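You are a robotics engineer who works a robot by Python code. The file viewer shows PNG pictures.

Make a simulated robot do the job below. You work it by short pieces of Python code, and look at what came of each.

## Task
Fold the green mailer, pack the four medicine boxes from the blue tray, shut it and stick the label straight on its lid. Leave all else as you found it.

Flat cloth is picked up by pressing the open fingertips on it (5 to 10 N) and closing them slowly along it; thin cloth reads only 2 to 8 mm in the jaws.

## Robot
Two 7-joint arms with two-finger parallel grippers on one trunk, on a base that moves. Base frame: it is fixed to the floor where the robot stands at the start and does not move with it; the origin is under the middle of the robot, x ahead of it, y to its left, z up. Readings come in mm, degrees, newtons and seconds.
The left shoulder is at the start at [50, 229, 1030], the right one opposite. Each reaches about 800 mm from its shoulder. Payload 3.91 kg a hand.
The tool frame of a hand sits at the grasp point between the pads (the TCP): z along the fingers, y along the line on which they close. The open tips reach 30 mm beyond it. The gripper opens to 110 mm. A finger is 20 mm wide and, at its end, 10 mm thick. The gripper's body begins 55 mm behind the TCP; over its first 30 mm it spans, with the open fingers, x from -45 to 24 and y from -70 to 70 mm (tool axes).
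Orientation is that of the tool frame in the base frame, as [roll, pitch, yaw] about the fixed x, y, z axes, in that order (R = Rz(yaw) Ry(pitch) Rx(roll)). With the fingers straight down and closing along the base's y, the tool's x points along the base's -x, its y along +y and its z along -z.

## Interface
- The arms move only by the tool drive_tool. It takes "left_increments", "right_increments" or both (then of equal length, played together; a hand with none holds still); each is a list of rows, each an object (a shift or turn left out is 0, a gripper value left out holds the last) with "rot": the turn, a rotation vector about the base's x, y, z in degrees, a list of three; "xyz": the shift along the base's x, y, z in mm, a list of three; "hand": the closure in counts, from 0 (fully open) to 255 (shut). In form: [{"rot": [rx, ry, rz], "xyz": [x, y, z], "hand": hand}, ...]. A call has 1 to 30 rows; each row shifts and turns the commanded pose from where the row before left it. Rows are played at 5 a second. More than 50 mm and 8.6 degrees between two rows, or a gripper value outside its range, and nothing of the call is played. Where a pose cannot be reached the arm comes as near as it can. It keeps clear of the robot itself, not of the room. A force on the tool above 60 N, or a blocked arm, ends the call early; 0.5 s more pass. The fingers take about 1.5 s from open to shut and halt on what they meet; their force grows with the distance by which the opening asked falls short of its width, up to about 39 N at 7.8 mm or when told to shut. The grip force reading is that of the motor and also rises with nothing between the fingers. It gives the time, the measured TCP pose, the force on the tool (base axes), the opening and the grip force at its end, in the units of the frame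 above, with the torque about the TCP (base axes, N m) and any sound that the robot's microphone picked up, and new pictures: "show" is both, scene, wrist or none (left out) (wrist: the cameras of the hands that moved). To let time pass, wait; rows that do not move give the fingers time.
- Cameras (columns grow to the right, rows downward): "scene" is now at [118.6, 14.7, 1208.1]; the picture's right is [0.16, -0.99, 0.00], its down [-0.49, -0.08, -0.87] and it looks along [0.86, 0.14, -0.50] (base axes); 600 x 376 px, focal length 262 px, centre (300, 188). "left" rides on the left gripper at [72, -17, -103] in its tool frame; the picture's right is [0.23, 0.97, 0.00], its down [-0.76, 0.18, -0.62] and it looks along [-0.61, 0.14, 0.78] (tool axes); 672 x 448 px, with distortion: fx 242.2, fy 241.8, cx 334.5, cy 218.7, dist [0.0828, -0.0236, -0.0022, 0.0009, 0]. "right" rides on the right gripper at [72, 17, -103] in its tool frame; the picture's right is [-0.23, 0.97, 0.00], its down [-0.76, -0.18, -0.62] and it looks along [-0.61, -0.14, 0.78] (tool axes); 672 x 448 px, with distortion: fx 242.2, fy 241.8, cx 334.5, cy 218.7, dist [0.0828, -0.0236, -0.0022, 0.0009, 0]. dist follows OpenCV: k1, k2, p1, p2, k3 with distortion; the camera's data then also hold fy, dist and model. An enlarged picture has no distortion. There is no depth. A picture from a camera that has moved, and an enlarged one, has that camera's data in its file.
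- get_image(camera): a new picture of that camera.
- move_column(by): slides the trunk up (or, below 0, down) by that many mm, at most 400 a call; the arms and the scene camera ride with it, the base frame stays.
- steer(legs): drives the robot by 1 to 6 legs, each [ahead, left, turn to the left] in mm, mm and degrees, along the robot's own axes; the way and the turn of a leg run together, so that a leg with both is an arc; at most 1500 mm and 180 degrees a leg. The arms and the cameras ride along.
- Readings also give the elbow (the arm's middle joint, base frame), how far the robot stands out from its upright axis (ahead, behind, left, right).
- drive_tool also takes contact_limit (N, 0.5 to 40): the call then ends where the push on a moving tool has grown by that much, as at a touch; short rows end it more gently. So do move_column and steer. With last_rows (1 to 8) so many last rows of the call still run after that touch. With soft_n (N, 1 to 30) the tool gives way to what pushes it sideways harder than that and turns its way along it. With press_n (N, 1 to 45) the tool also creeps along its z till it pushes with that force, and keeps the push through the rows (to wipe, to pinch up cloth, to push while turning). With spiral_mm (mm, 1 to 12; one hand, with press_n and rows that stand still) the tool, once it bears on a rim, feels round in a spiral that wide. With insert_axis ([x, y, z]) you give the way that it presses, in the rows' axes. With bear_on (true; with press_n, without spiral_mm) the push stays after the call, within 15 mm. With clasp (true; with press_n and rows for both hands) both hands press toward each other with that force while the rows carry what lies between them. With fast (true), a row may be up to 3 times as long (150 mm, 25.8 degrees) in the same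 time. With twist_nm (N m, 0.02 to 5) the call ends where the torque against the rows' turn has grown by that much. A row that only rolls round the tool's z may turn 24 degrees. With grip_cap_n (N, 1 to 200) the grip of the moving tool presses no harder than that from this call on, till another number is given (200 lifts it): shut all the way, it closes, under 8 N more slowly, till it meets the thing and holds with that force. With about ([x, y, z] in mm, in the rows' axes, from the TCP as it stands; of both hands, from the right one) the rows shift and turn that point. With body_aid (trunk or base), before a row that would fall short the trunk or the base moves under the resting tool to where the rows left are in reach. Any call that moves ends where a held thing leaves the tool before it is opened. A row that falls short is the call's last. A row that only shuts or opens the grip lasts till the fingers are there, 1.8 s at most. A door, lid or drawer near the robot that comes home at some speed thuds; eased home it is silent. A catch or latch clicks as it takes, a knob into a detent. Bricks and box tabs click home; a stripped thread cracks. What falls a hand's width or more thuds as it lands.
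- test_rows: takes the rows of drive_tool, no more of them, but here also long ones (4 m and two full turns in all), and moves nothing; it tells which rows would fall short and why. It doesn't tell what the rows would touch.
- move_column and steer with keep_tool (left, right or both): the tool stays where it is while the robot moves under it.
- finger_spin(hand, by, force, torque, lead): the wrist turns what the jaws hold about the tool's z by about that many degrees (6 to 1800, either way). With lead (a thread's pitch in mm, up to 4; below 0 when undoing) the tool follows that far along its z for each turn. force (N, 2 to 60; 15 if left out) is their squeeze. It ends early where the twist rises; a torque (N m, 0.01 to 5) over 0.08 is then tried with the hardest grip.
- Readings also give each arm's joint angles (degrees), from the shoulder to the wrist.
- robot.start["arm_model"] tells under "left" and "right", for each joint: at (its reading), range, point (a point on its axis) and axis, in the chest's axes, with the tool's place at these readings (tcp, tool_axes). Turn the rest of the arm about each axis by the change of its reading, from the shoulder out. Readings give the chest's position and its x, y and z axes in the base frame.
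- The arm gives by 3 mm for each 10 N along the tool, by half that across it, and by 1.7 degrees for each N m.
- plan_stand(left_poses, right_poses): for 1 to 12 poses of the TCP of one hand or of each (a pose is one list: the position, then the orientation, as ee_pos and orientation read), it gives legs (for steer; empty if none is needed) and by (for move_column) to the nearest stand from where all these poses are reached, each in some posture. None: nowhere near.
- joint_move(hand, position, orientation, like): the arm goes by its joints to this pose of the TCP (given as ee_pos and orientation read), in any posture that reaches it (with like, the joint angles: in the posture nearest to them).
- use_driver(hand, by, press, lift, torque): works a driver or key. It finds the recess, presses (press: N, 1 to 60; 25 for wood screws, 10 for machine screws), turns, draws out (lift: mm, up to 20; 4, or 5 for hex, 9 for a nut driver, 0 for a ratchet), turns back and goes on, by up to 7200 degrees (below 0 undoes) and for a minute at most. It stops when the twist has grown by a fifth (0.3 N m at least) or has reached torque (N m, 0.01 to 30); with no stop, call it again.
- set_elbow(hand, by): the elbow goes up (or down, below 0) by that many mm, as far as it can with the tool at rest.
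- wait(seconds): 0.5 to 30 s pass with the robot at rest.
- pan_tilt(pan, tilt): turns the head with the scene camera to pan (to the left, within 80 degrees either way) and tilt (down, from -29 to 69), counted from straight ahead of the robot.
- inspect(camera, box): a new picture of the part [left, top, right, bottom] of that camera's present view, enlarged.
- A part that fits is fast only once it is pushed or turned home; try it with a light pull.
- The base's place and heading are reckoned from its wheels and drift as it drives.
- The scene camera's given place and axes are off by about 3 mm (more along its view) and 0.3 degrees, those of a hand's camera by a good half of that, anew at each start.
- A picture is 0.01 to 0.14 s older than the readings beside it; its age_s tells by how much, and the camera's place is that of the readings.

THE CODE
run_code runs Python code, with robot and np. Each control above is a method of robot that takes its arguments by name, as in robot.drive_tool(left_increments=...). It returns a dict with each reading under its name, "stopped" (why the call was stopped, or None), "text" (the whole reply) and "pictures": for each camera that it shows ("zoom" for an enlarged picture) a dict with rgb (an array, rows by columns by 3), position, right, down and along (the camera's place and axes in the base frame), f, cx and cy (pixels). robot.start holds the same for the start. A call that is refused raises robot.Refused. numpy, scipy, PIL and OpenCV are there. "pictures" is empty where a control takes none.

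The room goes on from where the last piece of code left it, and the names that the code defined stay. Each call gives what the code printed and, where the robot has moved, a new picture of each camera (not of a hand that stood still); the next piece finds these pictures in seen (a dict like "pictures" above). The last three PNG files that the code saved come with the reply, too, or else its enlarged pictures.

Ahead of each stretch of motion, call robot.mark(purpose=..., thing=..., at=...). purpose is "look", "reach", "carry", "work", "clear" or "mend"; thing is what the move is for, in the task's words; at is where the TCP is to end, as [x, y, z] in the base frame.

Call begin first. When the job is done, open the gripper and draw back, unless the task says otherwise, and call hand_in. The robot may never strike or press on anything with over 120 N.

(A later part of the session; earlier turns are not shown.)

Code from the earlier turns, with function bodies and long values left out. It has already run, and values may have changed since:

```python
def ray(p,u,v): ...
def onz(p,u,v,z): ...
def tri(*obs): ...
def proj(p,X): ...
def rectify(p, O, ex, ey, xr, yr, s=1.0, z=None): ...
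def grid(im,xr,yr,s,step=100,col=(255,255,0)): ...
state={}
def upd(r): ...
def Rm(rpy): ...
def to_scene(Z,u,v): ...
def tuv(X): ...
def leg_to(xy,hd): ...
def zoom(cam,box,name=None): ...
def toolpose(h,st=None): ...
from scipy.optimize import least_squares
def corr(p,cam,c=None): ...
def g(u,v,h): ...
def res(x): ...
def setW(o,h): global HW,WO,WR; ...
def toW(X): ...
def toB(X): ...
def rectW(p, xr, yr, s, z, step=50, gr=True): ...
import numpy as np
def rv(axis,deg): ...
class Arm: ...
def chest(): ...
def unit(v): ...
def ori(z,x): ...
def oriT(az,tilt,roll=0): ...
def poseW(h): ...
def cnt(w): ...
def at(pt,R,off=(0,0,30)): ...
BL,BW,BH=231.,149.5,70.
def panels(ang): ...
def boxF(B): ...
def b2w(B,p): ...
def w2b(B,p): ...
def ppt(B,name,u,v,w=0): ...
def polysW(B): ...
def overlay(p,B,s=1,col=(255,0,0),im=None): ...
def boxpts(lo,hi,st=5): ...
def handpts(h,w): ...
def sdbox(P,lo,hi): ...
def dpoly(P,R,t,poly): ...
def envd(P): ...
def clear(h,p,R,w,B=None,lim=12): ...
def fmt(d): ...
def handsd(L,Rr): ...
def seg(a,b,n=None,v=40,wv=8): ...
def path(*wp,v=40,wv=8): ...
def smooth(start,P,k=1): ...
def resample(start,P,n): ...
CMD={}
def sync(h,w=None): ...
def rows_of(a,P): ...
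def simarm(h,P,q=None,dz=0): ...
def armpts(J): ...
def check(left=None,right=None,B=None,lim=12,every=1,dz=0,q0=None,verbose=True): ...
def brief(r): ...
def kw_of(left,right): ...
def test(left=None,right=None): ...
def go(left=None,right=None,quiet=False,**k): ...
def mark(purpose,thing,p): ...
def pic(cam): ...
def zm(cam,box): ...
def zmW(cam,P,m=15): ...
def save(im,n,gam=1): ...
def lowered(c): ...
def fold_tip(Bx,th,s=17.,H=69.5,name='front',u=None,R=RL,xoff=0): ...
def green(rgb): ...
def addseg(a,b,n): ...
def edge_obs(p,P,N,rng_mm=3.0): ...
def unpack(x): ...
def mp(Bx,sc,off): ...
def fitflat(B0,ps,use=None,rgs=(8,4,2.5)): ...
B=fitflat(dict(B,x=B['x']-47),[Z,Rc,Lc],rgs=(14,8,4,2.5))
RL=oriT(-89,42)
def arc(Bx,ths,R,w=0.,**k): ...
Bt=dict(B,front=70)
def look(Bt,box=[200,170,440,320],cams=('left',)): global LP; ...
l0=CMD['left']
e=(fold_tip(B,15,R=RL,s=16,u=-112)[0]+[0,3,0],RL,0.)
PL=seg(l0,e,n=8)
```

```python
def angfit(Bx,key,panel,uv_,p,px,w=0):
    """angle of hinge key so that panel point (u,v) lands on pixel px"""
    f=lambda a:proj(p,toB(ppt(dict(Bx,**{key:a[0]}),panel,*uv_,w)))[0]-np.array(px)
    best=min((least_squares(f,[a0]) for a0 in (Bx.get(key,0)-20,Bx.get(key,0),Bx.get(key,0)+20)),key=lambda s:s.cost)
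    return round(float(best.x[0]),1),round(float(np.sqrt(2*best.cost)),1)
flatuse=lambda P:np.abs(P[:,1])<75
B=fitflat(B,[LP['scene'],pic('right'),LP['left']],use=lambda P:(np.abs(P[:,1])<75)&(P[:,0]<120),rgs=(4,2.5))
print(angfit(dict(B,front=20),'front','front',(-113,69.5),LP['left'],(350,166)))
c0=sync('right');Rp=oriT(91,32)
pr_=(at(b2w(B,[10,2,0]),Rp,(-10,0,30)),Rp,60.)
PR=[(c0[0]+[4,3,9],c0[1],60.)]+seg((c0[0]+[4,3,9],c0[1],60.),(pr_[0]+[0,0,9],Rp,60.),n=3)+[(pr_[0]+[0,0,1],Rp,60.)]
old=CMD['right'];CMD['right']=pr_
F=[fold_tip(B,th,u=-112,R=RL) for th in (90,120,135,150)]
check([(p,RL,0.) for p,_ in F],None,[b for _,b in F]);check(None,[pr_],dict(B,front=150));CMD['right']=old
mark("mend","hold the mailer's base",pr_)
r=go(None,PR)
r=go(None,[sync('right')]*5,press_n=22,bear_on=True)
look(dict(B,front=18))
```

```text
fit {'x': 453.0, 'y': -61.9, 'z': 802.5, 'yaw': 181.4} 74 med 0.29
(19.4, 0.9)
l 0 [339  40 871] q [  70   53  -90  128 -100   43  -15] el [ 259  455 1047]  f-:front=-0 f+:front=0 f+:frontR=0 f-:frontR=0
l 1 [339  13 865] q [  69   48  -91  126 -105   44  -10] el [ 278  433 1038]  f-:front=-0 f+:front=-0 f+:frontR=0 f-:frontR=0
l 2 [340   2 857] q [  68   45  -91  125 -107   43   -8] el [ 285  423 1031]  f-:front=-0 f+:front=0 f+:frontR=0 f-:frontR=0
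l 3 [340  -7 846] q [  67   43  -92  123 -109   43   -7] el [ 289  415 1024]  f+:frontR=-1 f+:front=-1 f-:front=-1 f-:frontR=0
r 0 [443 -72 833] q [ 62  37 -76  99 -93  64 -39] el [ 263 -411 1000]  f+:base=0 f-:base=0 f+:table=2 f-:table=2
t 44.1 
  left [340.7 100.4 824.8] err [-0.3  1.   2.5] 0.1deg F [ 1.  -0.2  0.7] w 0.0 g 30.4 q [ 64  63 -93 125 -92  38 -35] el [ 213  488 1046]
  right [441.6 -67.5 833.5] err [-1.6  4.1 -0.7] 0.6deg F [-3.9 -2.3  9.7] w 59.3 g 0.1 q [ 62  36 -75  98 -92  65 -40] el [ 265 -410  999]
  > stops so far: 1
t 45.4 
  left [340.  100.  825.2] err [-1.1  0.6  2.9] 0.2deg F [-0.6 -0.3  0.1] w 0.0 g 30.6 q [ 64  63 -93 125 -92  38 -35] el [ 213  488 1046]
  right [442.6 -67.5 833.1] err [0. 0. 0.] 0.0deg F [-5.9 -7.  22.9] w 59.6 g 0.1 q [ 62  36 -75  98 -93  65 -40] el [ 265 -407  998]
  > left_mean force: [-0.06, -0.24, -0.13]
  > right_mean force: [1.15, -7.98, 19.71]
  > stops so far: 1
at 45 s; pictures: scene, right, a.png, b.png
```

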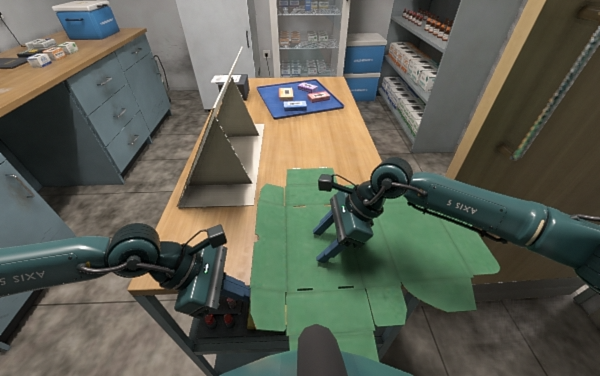

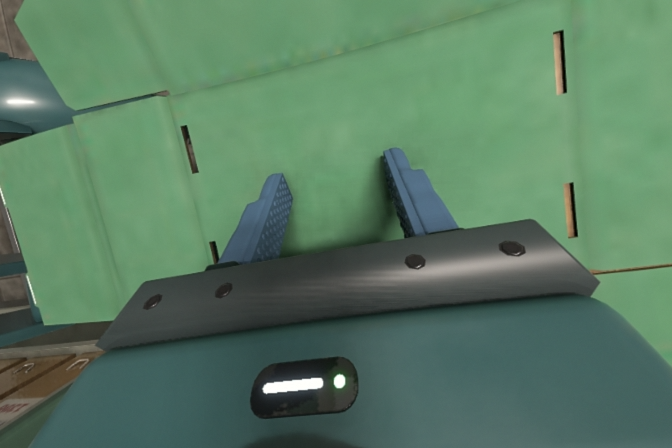

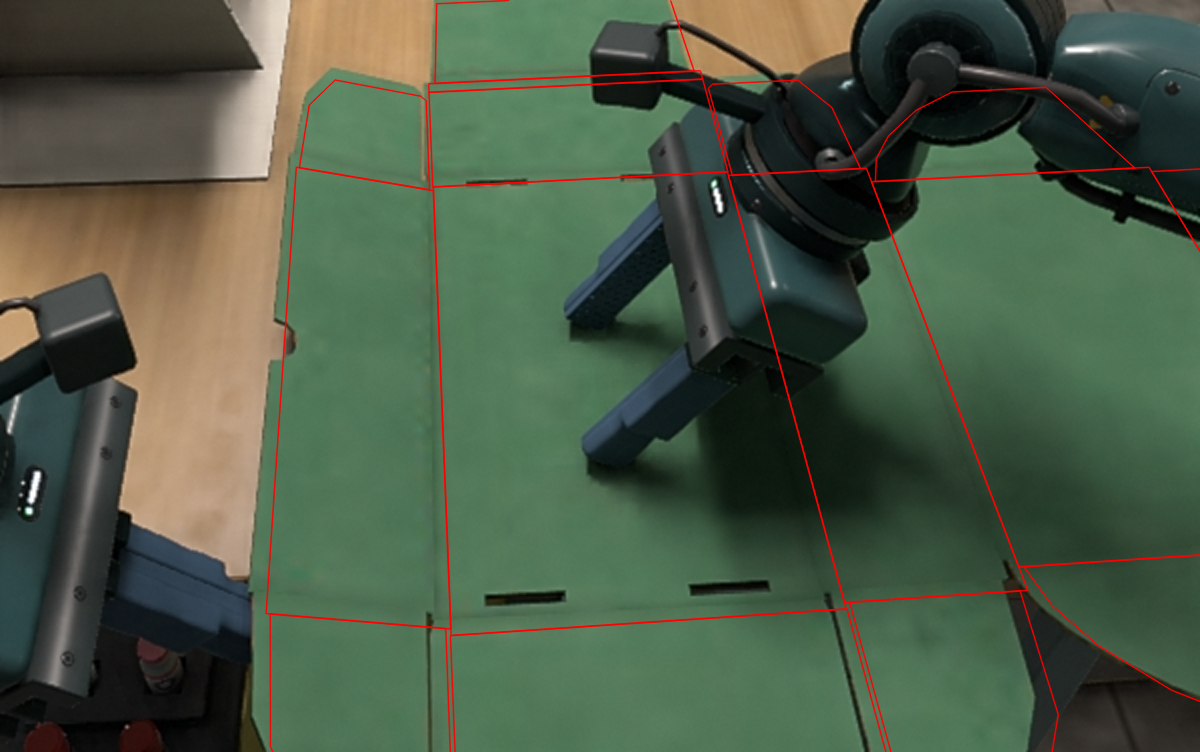

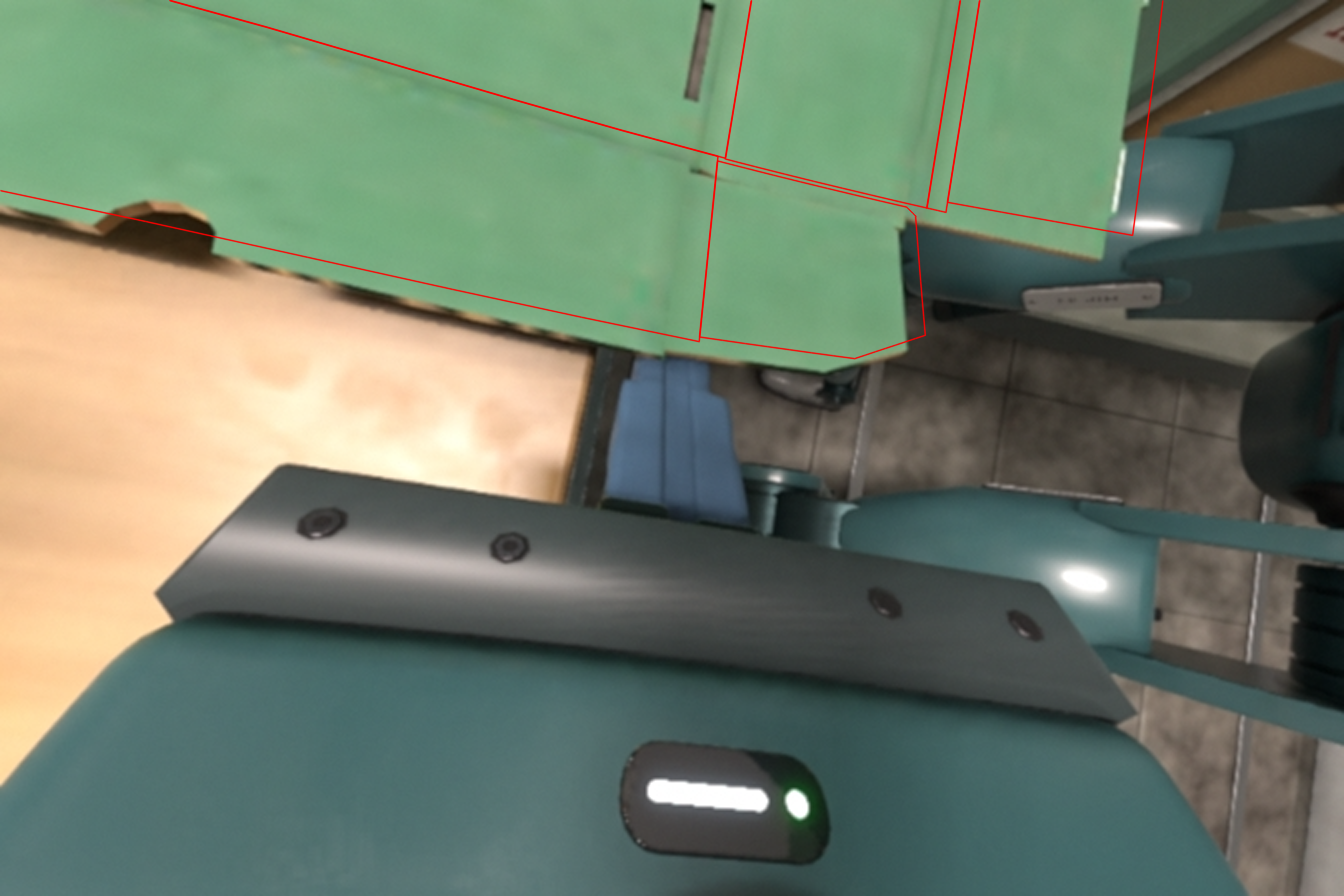

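```python
def syncF(h):
    p,R=poseW(h);F=np.array(state[h+'_wrist_force'])@WR;z=R[:,2]
    CMD[h]=(p-0.15*F-0.15*(F@z)*z,R,CMD[h][2]);return CMD[h]
basef=lambda P:(np.abs(P[:,1])<75)&(P[:,0]<120)&(P[:,0]>-120)|(P[:,0]<-190)&(np.abs(P[:,1])<75)
B=fitflat(dict(B,x=B['x']+6,y=B['y']+5),[LP['scene'],pic('right'),LP['left']],use=basef,rgs=(6,4,2.5))
sync('left')
PL=arc(B,[24,34,45,56,68,80,92,104,116,128,135,135,135],RL,s=14,u=-114)
print(CMD['left'][0],PL[0][0])
mark("work","fold the front wall",PL[-1])
r=go(PL,None)
look(dict(B,front=130))
```

```text
fit {'x': 459.2, 'y': -56.5, 'z': 802.5, 'yaw': 180.5} 100 med 0.43
[340.  100.  825.2] [343.5  99.6 834.1]
t 48.0 
  left [344.9   8.1 857.7] err [ 0.5  1.3 -1.1] 0.3deg F [-0.1  5.1  0.9] w 0.0 g 30.4 q [  68   46  -91  124 -104   44  -11] el [ 282  426 1033]
  right [442.2 -65.7 833.7] err [-0.4  1.8  0.6] 0.0deg F [-4.2 -6.2 22.1] w 59.6 g 0.0 q [ 61  36 -75  98 -93  64 -40] el [ 265 -407 1002]
  > left_mean force: [-4.11, 2.67, 1.14]
  > right_mean force: [1.67, -7.9, 22.29]
  > stops so far: 1
at 48 s; pictures: scene, left, a.png, b.png
```

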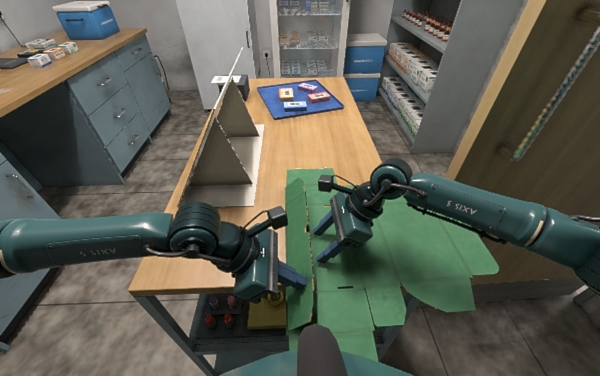

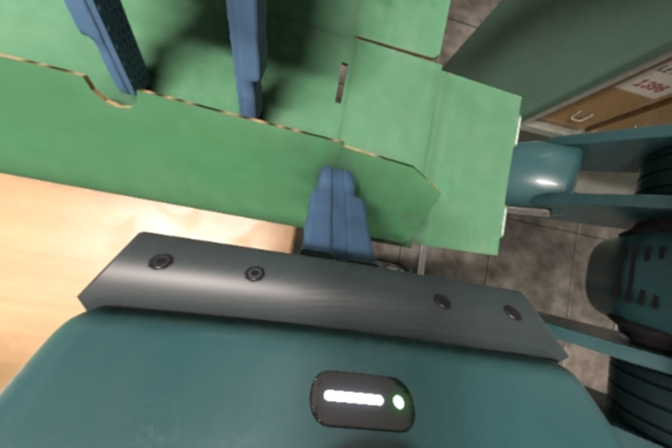

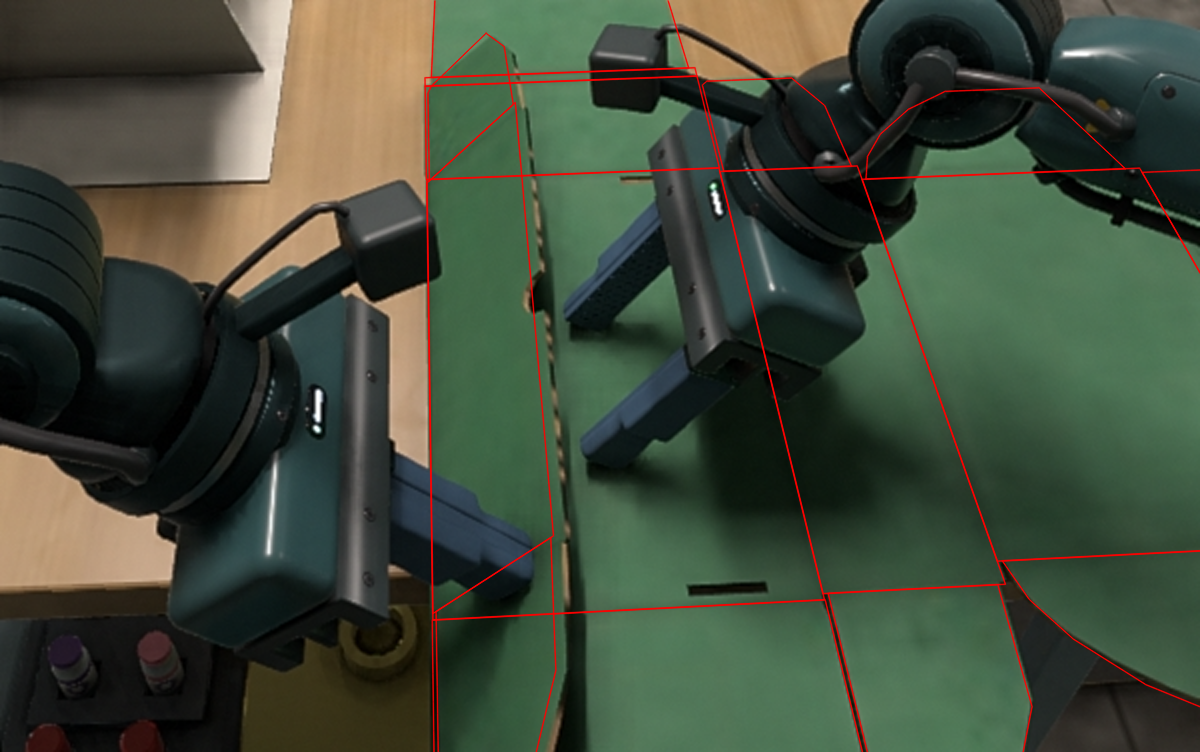

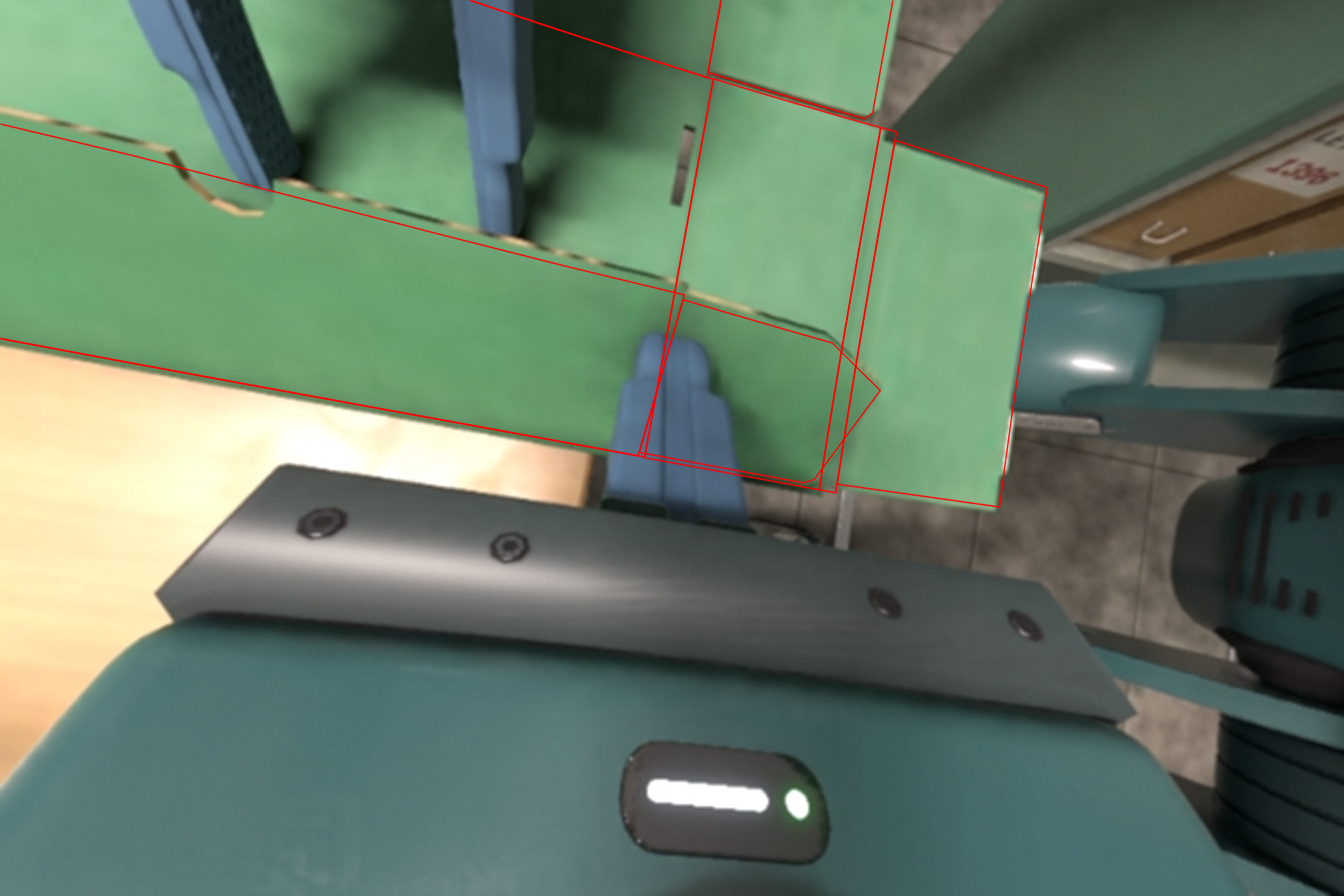

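```python
PL=arc(B,[124,112,100,88,80],RL,s=14,u=-114)
mark("work","fold the front wall",PL[-1])
r=go(PL,None)
look(dict(B,front=90))
```

```text
t 50.2 
  left [346.7  57.2 869.5] err [ 2.9  0.9 -2.9] 0.2deg F [-0.4  0.9  0.4] w 0.0 g 30.2 q [ 68  56 -89 127 -96  44 -21] el [ 245  464 1049]
  right [442.4 -65.5 833.7] err [-0.2  2.   0.6] 0.0deg F [-4.9 -5.8 21.9] w 59.6 g 0.1 q [ 61  36 -75  98 -93  64 -40] el [ 265 -407 1002]
  > stops so far: 1
at 50 s; pictures: scene, left, a.png, b.png
```

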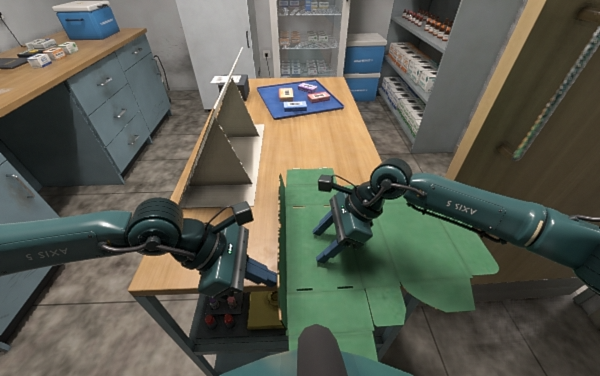

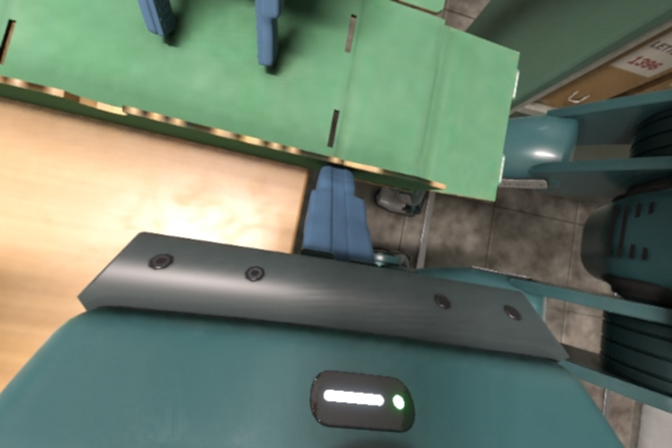

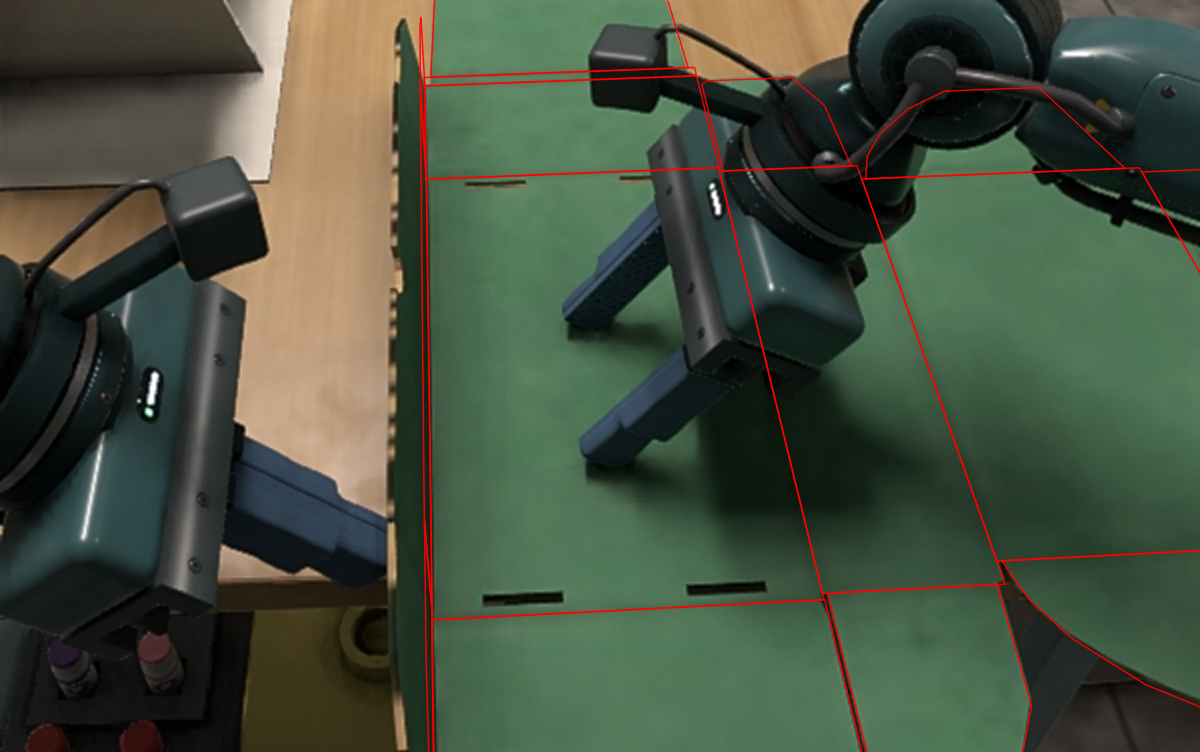

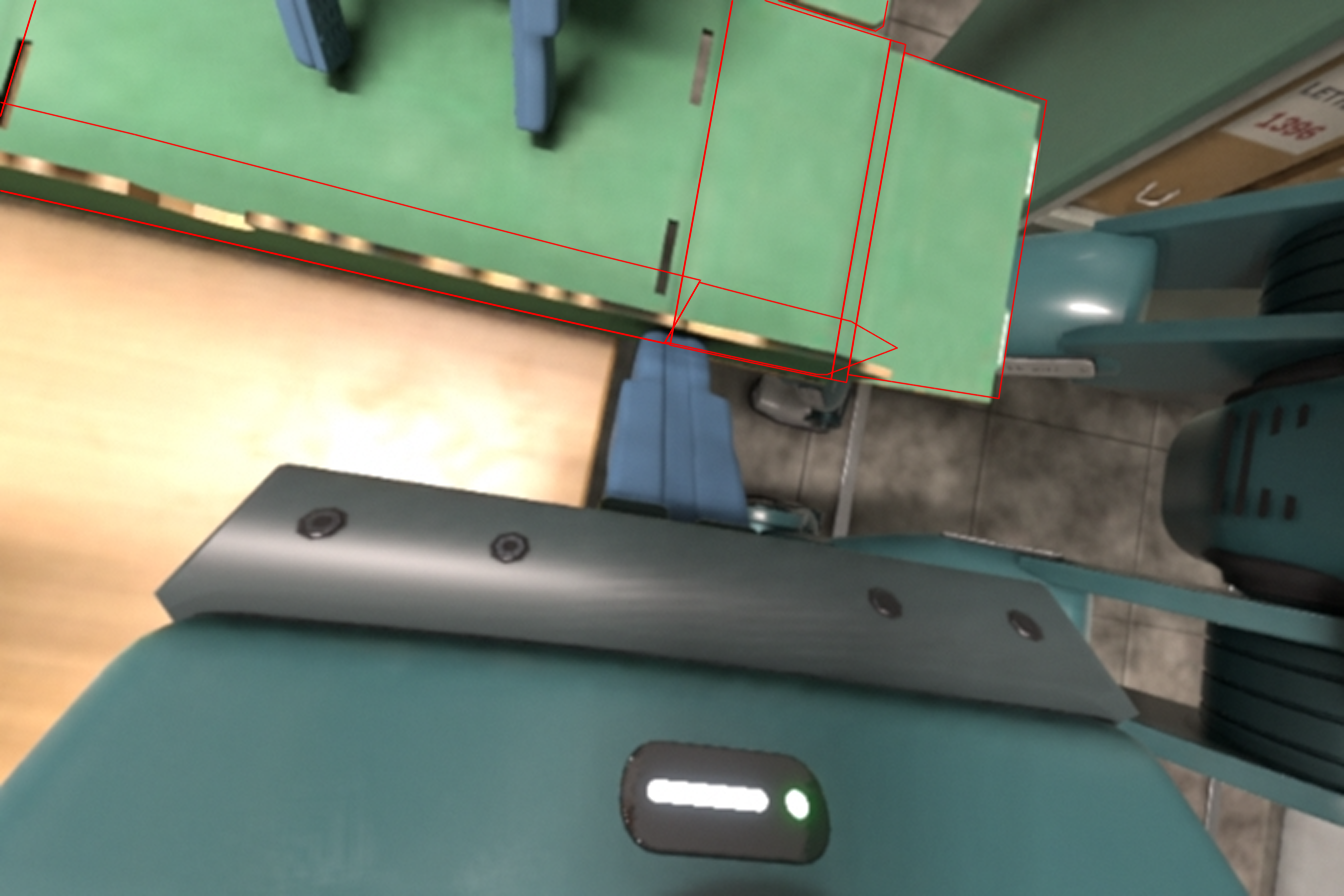

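```python
z=zm('left',[280,130,400,210])
z2=zm('scene',[250,250,310,288])
print(angfit(dict(B,front=80),'front','front',(-113,69.5),LP['left'],(339,159.5)))
p,R=poseW('left');tip=p+R@[10,0,30];print(w2b(B,tip))
t=w2b(B,tip);print(np.degrees(np.arctan2(t[2],-(t[1]+BW/2))))
```

```text
(80.7, 7.4)
[111.1 -87.3  51.3]
76.28153340183025
at 50 s; pictures: 095_zoom.png, 096_zoom.png
```

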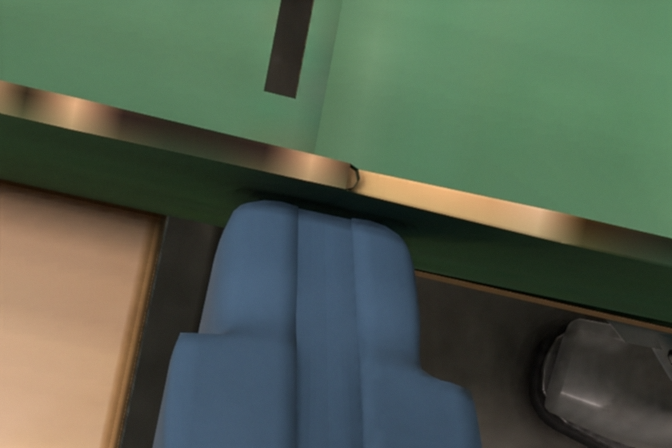

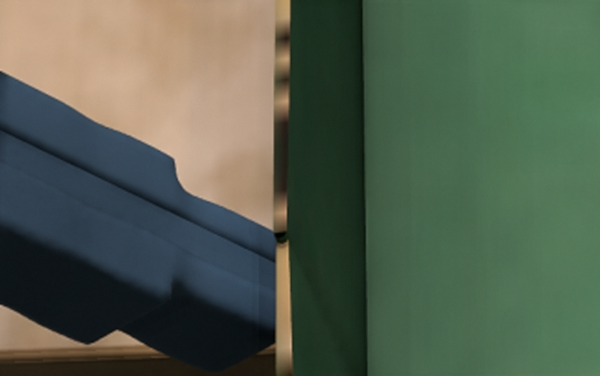

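```python
l0=sync('left');PL=seg(l0,(l0[0]+[0,16,-5],RL,0.),n=2)
mark("work","fold the front wall",PL[-1])
r=go(PL,None)
look(dict(B,front=75))
```

```text
t 51.0 
  left [346.4  74.1 863. ] err [-0.4  0.9 -1.5] 0.4deg F [-0.1 -0.1  0.4] w 0.0 g 30.1 q [ 68  59 -90 127 -93  42 -26] el [ 232  478 1056]
  right [442.4 -65.5 833.7] err [-0.2  2.   0.6] 0.2deg F [-3.8 -5.9 21.6] w 59.6 g 0.0 q [ 61  36 -75  98 -93  64 -40] el [ 266 -406 1002]
  > stops so far: 1
at 51 s; pictures: scene, left, a.png, b.png
```

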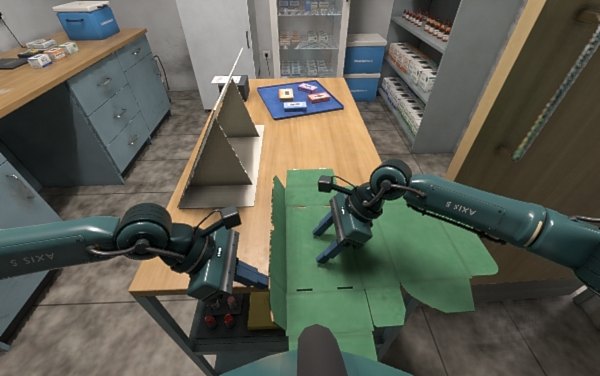

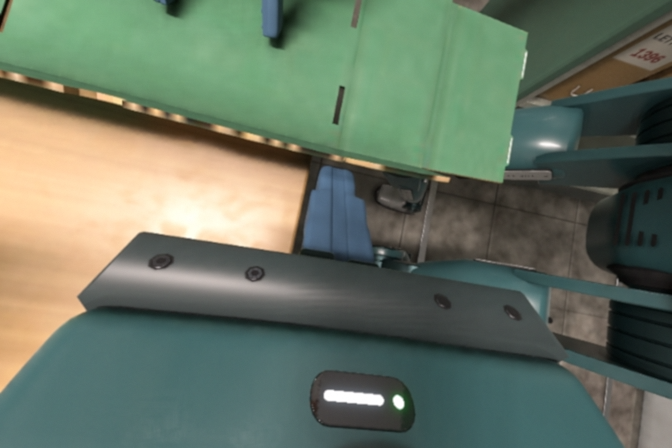

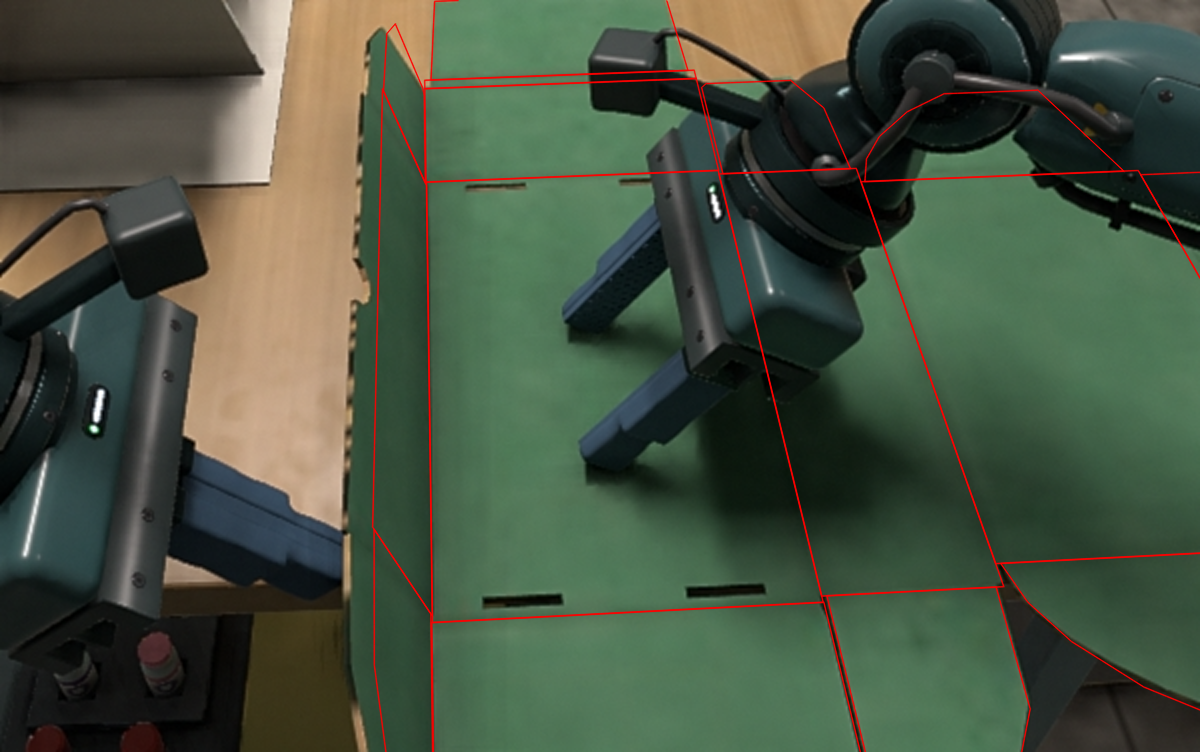

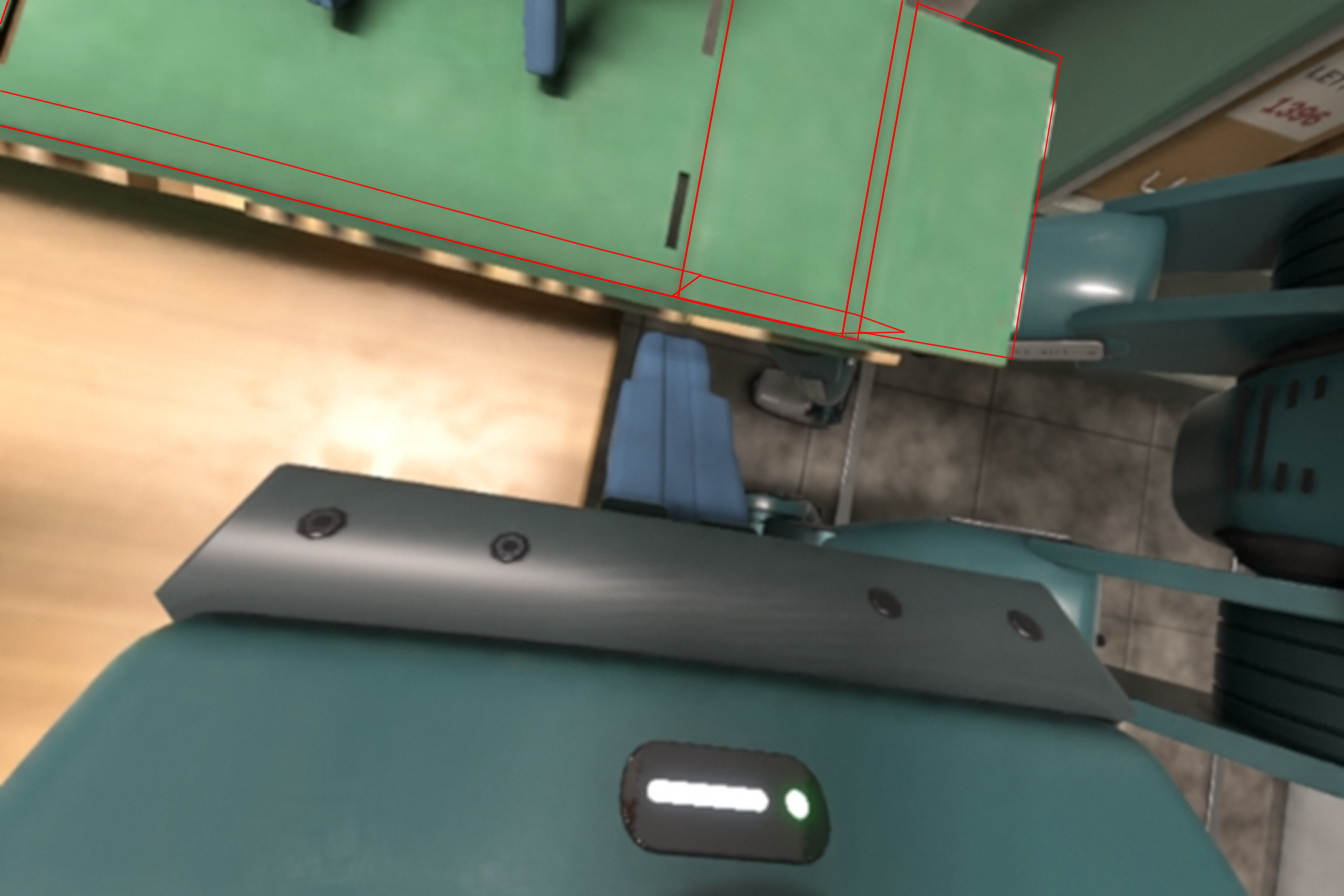

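```python
TH=2.5
def pframe(Bx,name):
    (R,t),_=panels(Bx)[name];Rb,tb=boxF(Bx);return Rb@R,Rb@t+tb
def tipon(Bx,name,u,v,R,w=0.,side=-1,gap=0.,fing=0):
    """tip face centre over panel point (u,v), lowest tip corner touching the outer (side -1) or inner (+1) face"""
    Rp_,tp=pframe(Bx,name);n=Rp_[:,2]*side
    S_=Rp_@np.array([u,v,-TH if side<0 else 0])+tp
    ys=(-w/2-9,w/2+9) if fing==0 else (fing*w/2,fing*(w/2+9));yc=np.mean(ys)
    d=max(-(R@np.array([x,y-yc,0]))@n for x in (-9.5,9.5) for y in ys)
    return (S_+n*(d+gap)-R@np.array([0,yc,30.]),R,w)
B['front']=66.;B['back']=3.
sync('left')
ths=[62,76,90,105,120,135]
PL1=[tipon(dict(B,front=t),'front',-62,52,RL,gap=6 if t==62 else 0) for t in ths]
PL1=seg(CMD['left'],PL1[0],n=2)+PL1[1:]
qq=check(PL1,None,[dict(B,front=max(66,t)) for t in [62]+ths])
ths2=[147,158,168,176]
PL2=[tipon(dict(B,front=t),'front',-62,53+i,oriT(-89.5,42+3.5*(i+1))) for i,t in enumerate(ths2)]
oldc=dict(CMD)
for az,tl_ in ((90,45),(70,50),(55,55)):
    Rt=oriT(az,tl_);CMD['left']=PL2[-1]
    P=[];Bs=[]
    for th,rr in ((3,270),(30,270),(60,270),(85,262),(100,200),(108,130),(115,55),(125,52)):
        Bt=dict(B,back=th,front=176);P.append(tipon(Bt,'back',70,rr,Rt));Bs.append(Bt)
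    print(az,tl_);check(None,P,Bs,lim=8)
CMD.update(oldc)
```

```text
l 0 [371  76 863] q [ 69  58 -90 122 -88  43 -31] el [ 241  471 1055]  f+:front=8 f-:front=8
l 1 [396  78 862] q [ 69  56 -89 116 -84  44 -36] el [ 249  464 1054]  f+:front=10 f-:front=10
l 2 [396  61 873] q [ 71  53 -88 117 -86  45 -31] el [ 261  454 1056]  f+:front=0 f-:front=0
l 3 [396  47 877] q [ 72  51 -89 117 -87  45 -28] el [ 270  446 1055]  f+:front=0 f-:front=0
l 4 [396  32 877] q [ 72  48 -89 116 -89  45 -25] el [ 280  435 1053]  f+:front=0 f-:front=0
l 5 [396  17 873] q [ 72  45 -90 115 -92  44 -23] el [ 289  423 1050]  f+:front=0 f-:front=0
l 6 [396   3 864] q [ 71  43 -90 113 -94  43 -21] el [ 297  412 1044]  f+:front=0 f-:front=1 hands=29
90 45
r 0 [ 392 -423  828] q [  46   73  -62   75  -52   80 -104] el [ 108 -525 1054]  f+:tuck=-1 f-:tuck=-1 arm:chandle=5
r 1 [ 392 -393  949] q [ 56  79 -57  89 -51  86 -87] el [  92 -534 1088]  arm:chandle=-2 f-:tuck=-1 f+:tuck=-1
r 2 [ 391 -298 1052] q [ 68  74 -51 103 -52  87 -61] el [ 121 -528 1095]  f-:tuck=0 f+:tuck=0 arm:chandle=10
r 3 [ 390 -186 1084] q [ 75  61 -53 111 -58  81 -40] el [ 187 -501 1090]  f-:tuck=0 f+:tuck=0
r 4 [ 390 -126 1022] q [ 70  55 -59 117 -68  71 -35] el [ 209 -483 1065]  f-:lid=0 f+:lid=0 f-:tuck=5 f+:tuck=5
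r 5 [ 390 -119  949] q [ 62  55 -63 117 -75  63 -40] el [ 199 -482 1038]  f-:lid=0 f+:lid=0
r 6 [ 390 -135  876] q [ 53  57 -66 113 -78  58 -50] el [ 180 -485 1016]  f-:back=0 f+:back=0 f-:lid=6 f+:lid=6
r 7 [ 390 -127  869] q [ 53  55 -67 112 -79  57 -50] el [ 184 -481 1011]  f-:back=0 f+:back=0
70 50
r 0 [ 385 -424  826] q [ 36  82 -61  85 -37  60 -99] el [  65 -536 1079]  arm:chandle=-13 f-:tuck=-1 f+:tuck=-1
r 1 [ 384 -394  945] q [ 44  91 -55  99 -41  64 -81] el [  39 -540 1122]  arm:chandle=-25 f-:tuck=-1 f+:tuck=-0
r 2 [ 383 -300 1049] q [ 54  87 -43 114 -50  66 -50] el [  57 -540 1115]  arm:chandle=-17 f-:tuck=-0 f+:tuck=3
r 3 [ 382 -188 1082] q [ 64  70 -43 124 -67  67 -20] el [ 140 -520 1081]  f-:tuck=-0 f+:tuck=3 arm:chandle=19
r 4 [ 382 -129 1020] q [ 60  62 -51 129 -84  59 -12] el [ 170 -502 1052]  f-:lid=-0 f+:lid=3 f-:tuck=4 f+:tuck=6
r 5 [ 382 -122  948] q [ 51  62 -57 129 -93  50 -15] el [ 158 -500 1027]  f-:lid=-0 f+:lid=3
r 6 [ 382 -137  875] q [ 42  63 -61 124 -95  42 -26] el [ 137 -503 1011]  f-:back=0 f+:back=3 f-:lid=4 f+:lid=7 arm:chandle=19
r 7 [ 382 -128  868] q [ 41  61 -62 123 -98  42 -24] el [ 142 -498 1004]  f-:back=0 f+:back=3 f-:lid=6 arm:chandle=21
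55 55
r 0 [ 378 -422  823] q [  28   89  -63   93  -19   43 -106] el [  43 -540 1104]  arm:chandle=-23 f+:tuck=-1 f-:tuck=-1
r 1 [ 378 -393  943] q [ 34 101 -55 108 -26  43 -85] el [  10 -536 1162]  arm:chandle=-41 f-:tuck=-1 f+:tuck=1 arm:cab=15
r 2 [ 377 -300 1046] q [ 30 103 -30 124 -40  41 -51] el [   8 -533 1183]  arm:chandle=-42 f-:tuck=-0 f+:tuck=5 arm:cab=13
r 3 [ 376 -188 1080] q [-12 112  19 135 -53  26 -20] el [  69 -516 1237]  arm:chandle=-11 f-:tuck=-0 f+:tuck=5
r 4 [ 376 -128 1019] q [-26 139  16 139 -58  -8 -11] el [ 149 -433 1328]  f-:lid=-0 f-:tuck=3 f+:lid=5 f+:tuck=8
r 5 [ 376 -121  946] q [-43 144  16 138 -47 -23 -30] el [ 216 -414 1296]  f-:lid=-0 f+:lid=5
r 6 [ 376 -136  873] q [-59 143  15 132 -53 -30 -34] el [ 254 -421 1236]  f-:back=-0 f-:lid=3 f+:back=5
r 7 [ 376 -128  867] q [-62 143  18 131 -49 -29 -38] el [ 258 -423 1224]  f-:back=-0 f+:back=5 f-:lid=6
at 51 s; pictures: none, as the robot has not moved
```

```python
mark("work","fold the front wall",PL1[-1])
r=go(PL1,None)
Rt=oriT(92,45)
P=[];Bs=[];oldc=dict(CMD);CMD['left']=PL2[-1]
for th,rr in ((3,270),(30,270),(60,270),(85,262),(100,200),(108,130),(115,55),(125,52)):
    Bt=dict(B,back=th,front=176);P.append(tipon(Bt,'back',15,rr,Rt));Bs.append(Bt)
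check(None,P,Bs,lim=25);check([PL2[-1]],None,Bs[-1],lim=40);check([PL2[-1]],None,Bs[-2],lim=40)
CMD.update(oldc)
```

```text
t 52.8 
  left [394.9   2.7 864.5] err [-1.5 -0.4  0.8] 0.4deg F [0.6 3.6 0.6] w 0.0 g 30.0 q [ 72  43 -90 114 -93  44 -22] el [ 297  410 1043]
  right [442.5 -65.3 833.7] err [-0.1  2.2  0.6] 0.1deg F [-4.3 -5.6 21.3] w 59.6 g 0.1 q [ 61  36 -75  98 -93  64 -40] el [ 266 -406 1002]
  > stops so far: 1
r 0 [ 448 -423  828] q [  54   61  -62   58  -58   88 -106] el [ 166 -498 1030]  f-:tuck=-1 f+:tuck=-1 arm:chandle=31
r 1 [ 448 -392  949] q [ 63  67 -59  74 -56  93 -88] el [ 153 -513 1069]  f+:tuck=-1 f-:tuck=-1 arm:chandle=24
r 2 [ 447 -298 1052] q [ 74  63 -56  88 -56  92 -65] el [ 177 -506 1089]  f+:tuck=-0 f-:tuck=0 arm:chandle=32
r 3 [ 446 -185 1084] q [ 79  53 -57  97 -59  85 -47] el [ 225 -476 1094]  f+:tuck=0 f-:tuck=0
r 4 [ 445 -126 1022] q [ 74  48 -62 102 -67  74 -44] el [ 242 -458 1068]  f+:lid=0 f-:lid=0 f+:tuck=5 f-:tuck=5
r 5 [ 445 -119  950] q [ 66  48 -65 102 -71  68 -49] el [ 233 -457 1039]  f+:lid=0 f-:lid=0
r 6 [ 445 -135  876] q [ 58  49 -67  98 -73  63 -58] el [ 217 -459 1013]  f+:back=0 f-:back=1 f+:lid=6 f-:lid=6
r 7 [ 445 -126  869] q [ 58  48 -68  98 -74  62 -58] el [ 220 -455 1009]  f+:back=0 f-:back=1 f+:lid=8 f-:lid=8
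l 0 [397 -13 833] q [ 60  43 -88 108 -82  30 -42] el [ 277  414 1001]  f-:front=0 f+:front=0 f+:base=6 f-:base=6 hands=7 f+:table=8 f-:table=8 cam:lid=14 cam:tuck=14 body:table=27
l 0 [397 -13 833] q [ 60  43 -88 108 -82  30 -42] el [ 277  414 1001]  f-:front=0 f+:front=0 f+:base=6 f-:base=6 hands=7 f+:table=8 f-:table=8 body:table=27
at 53 s; pictures: scene, left
```

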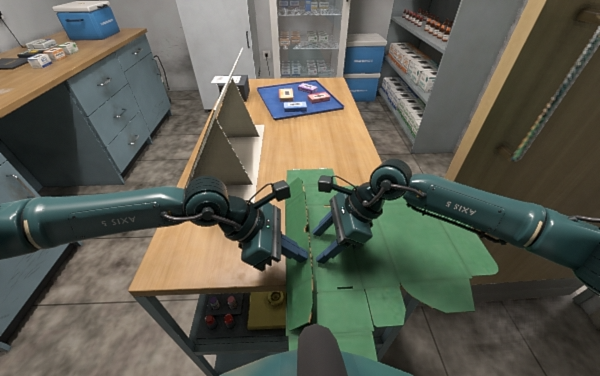

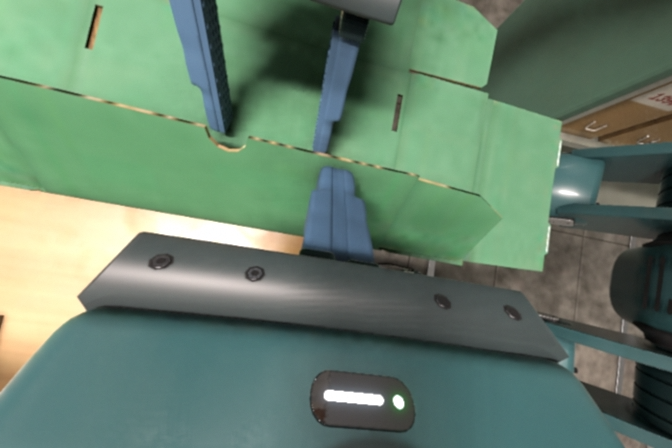

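```python
c0=syncF('right');c0=(c0[0],c0[1],60.)
Bt=dict(B,front=176)
e=(np.array([452,-385,880.]),Rt,0.)
PR=[(c0[0]+[0,-4,10],c0[1],60.),(c0[0]+[0,-12,24],c0[1],60.)]
PR+=smooth(PR[-1],path(PR[-1],(np.array([448,-140,880.]),Rp,40.),e,v=36))
PL=[CMD['left']]*1+[tipon(dict(B,front=t),'front',-62,r_,oriT(-89.5,tl_)) for t,r_,tl_ in [(142,52,43),(149,52,45),(156,52.5,48),(162,53,51),(168,53.5,54),(173,54,56),(176,54,56)]]
check(None,PR,Bt,every=3)
mark("work","press the front wall flat",PL[-1])
r=go(PL,PR)
r=go([sync('left')]*4,None,press_n=14,insert_axis=[0,0,-1],bear_on=True) if False else r
look(Bt,box=[230,160,510,336],cams=('left','right'))
```

```text
r 0 [443 -67 838] q [ 62  36 -75  98 -93  65 -40] el [ 262 -408 1001]  f+:front=2 f-:front=3 f+:base=5 f-:base=5 f+:table=7 f-:table=7 hands=26
r 1 [443 -75 852] q [ 63  38 -74  99 -91  66 -39] el [ 261 -414 1008]  hands=25
r 2 [ 446 -107  866] q [ 63  42 -72 100 -88  68 -43] el [ 248 -434 1018]  
r 5 [ 449 -210  880] q [ 61  55 -67  97 -76  71 -60] el [ 198 -482 1035]  
r 8 [ 451 -315  880] q [ 57  63 -62  85 -63  78 -81] el [ 162 -504 1045]  
r 9 [ 451 -350  880] q [ 57  64 -61  79 -60  82 -88] el [ 157 -506 1046]  arm:chandle=27
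r 10 [ 452 -385  880] q [ 57  64 -61  71 -58  87 -94] el [ 158 -506 1046]  
t 56.1 
  left [398.9 -10.3 851.2] err [ 2.2  0.3 18.2] 2.1deg F [-0.6  7.5 30.9] w 0.0 g 30.3 q [ 59  44 -85 109 -81  30 -43] el [ 272  417 1005]
  right [ 451.2 -388.3  873.6] err [-0.8 -3.3 -6.4] 0.7deg F [-0.1  0.4  0.2] w 0.0 g 28.9 q [ 55  63 -59  70 -60  88 -95] el [ 162 -508 1040]
  > stops so far: 1
at 58 s; pictures: scene, right, left, a.png, b.png, c.png
```

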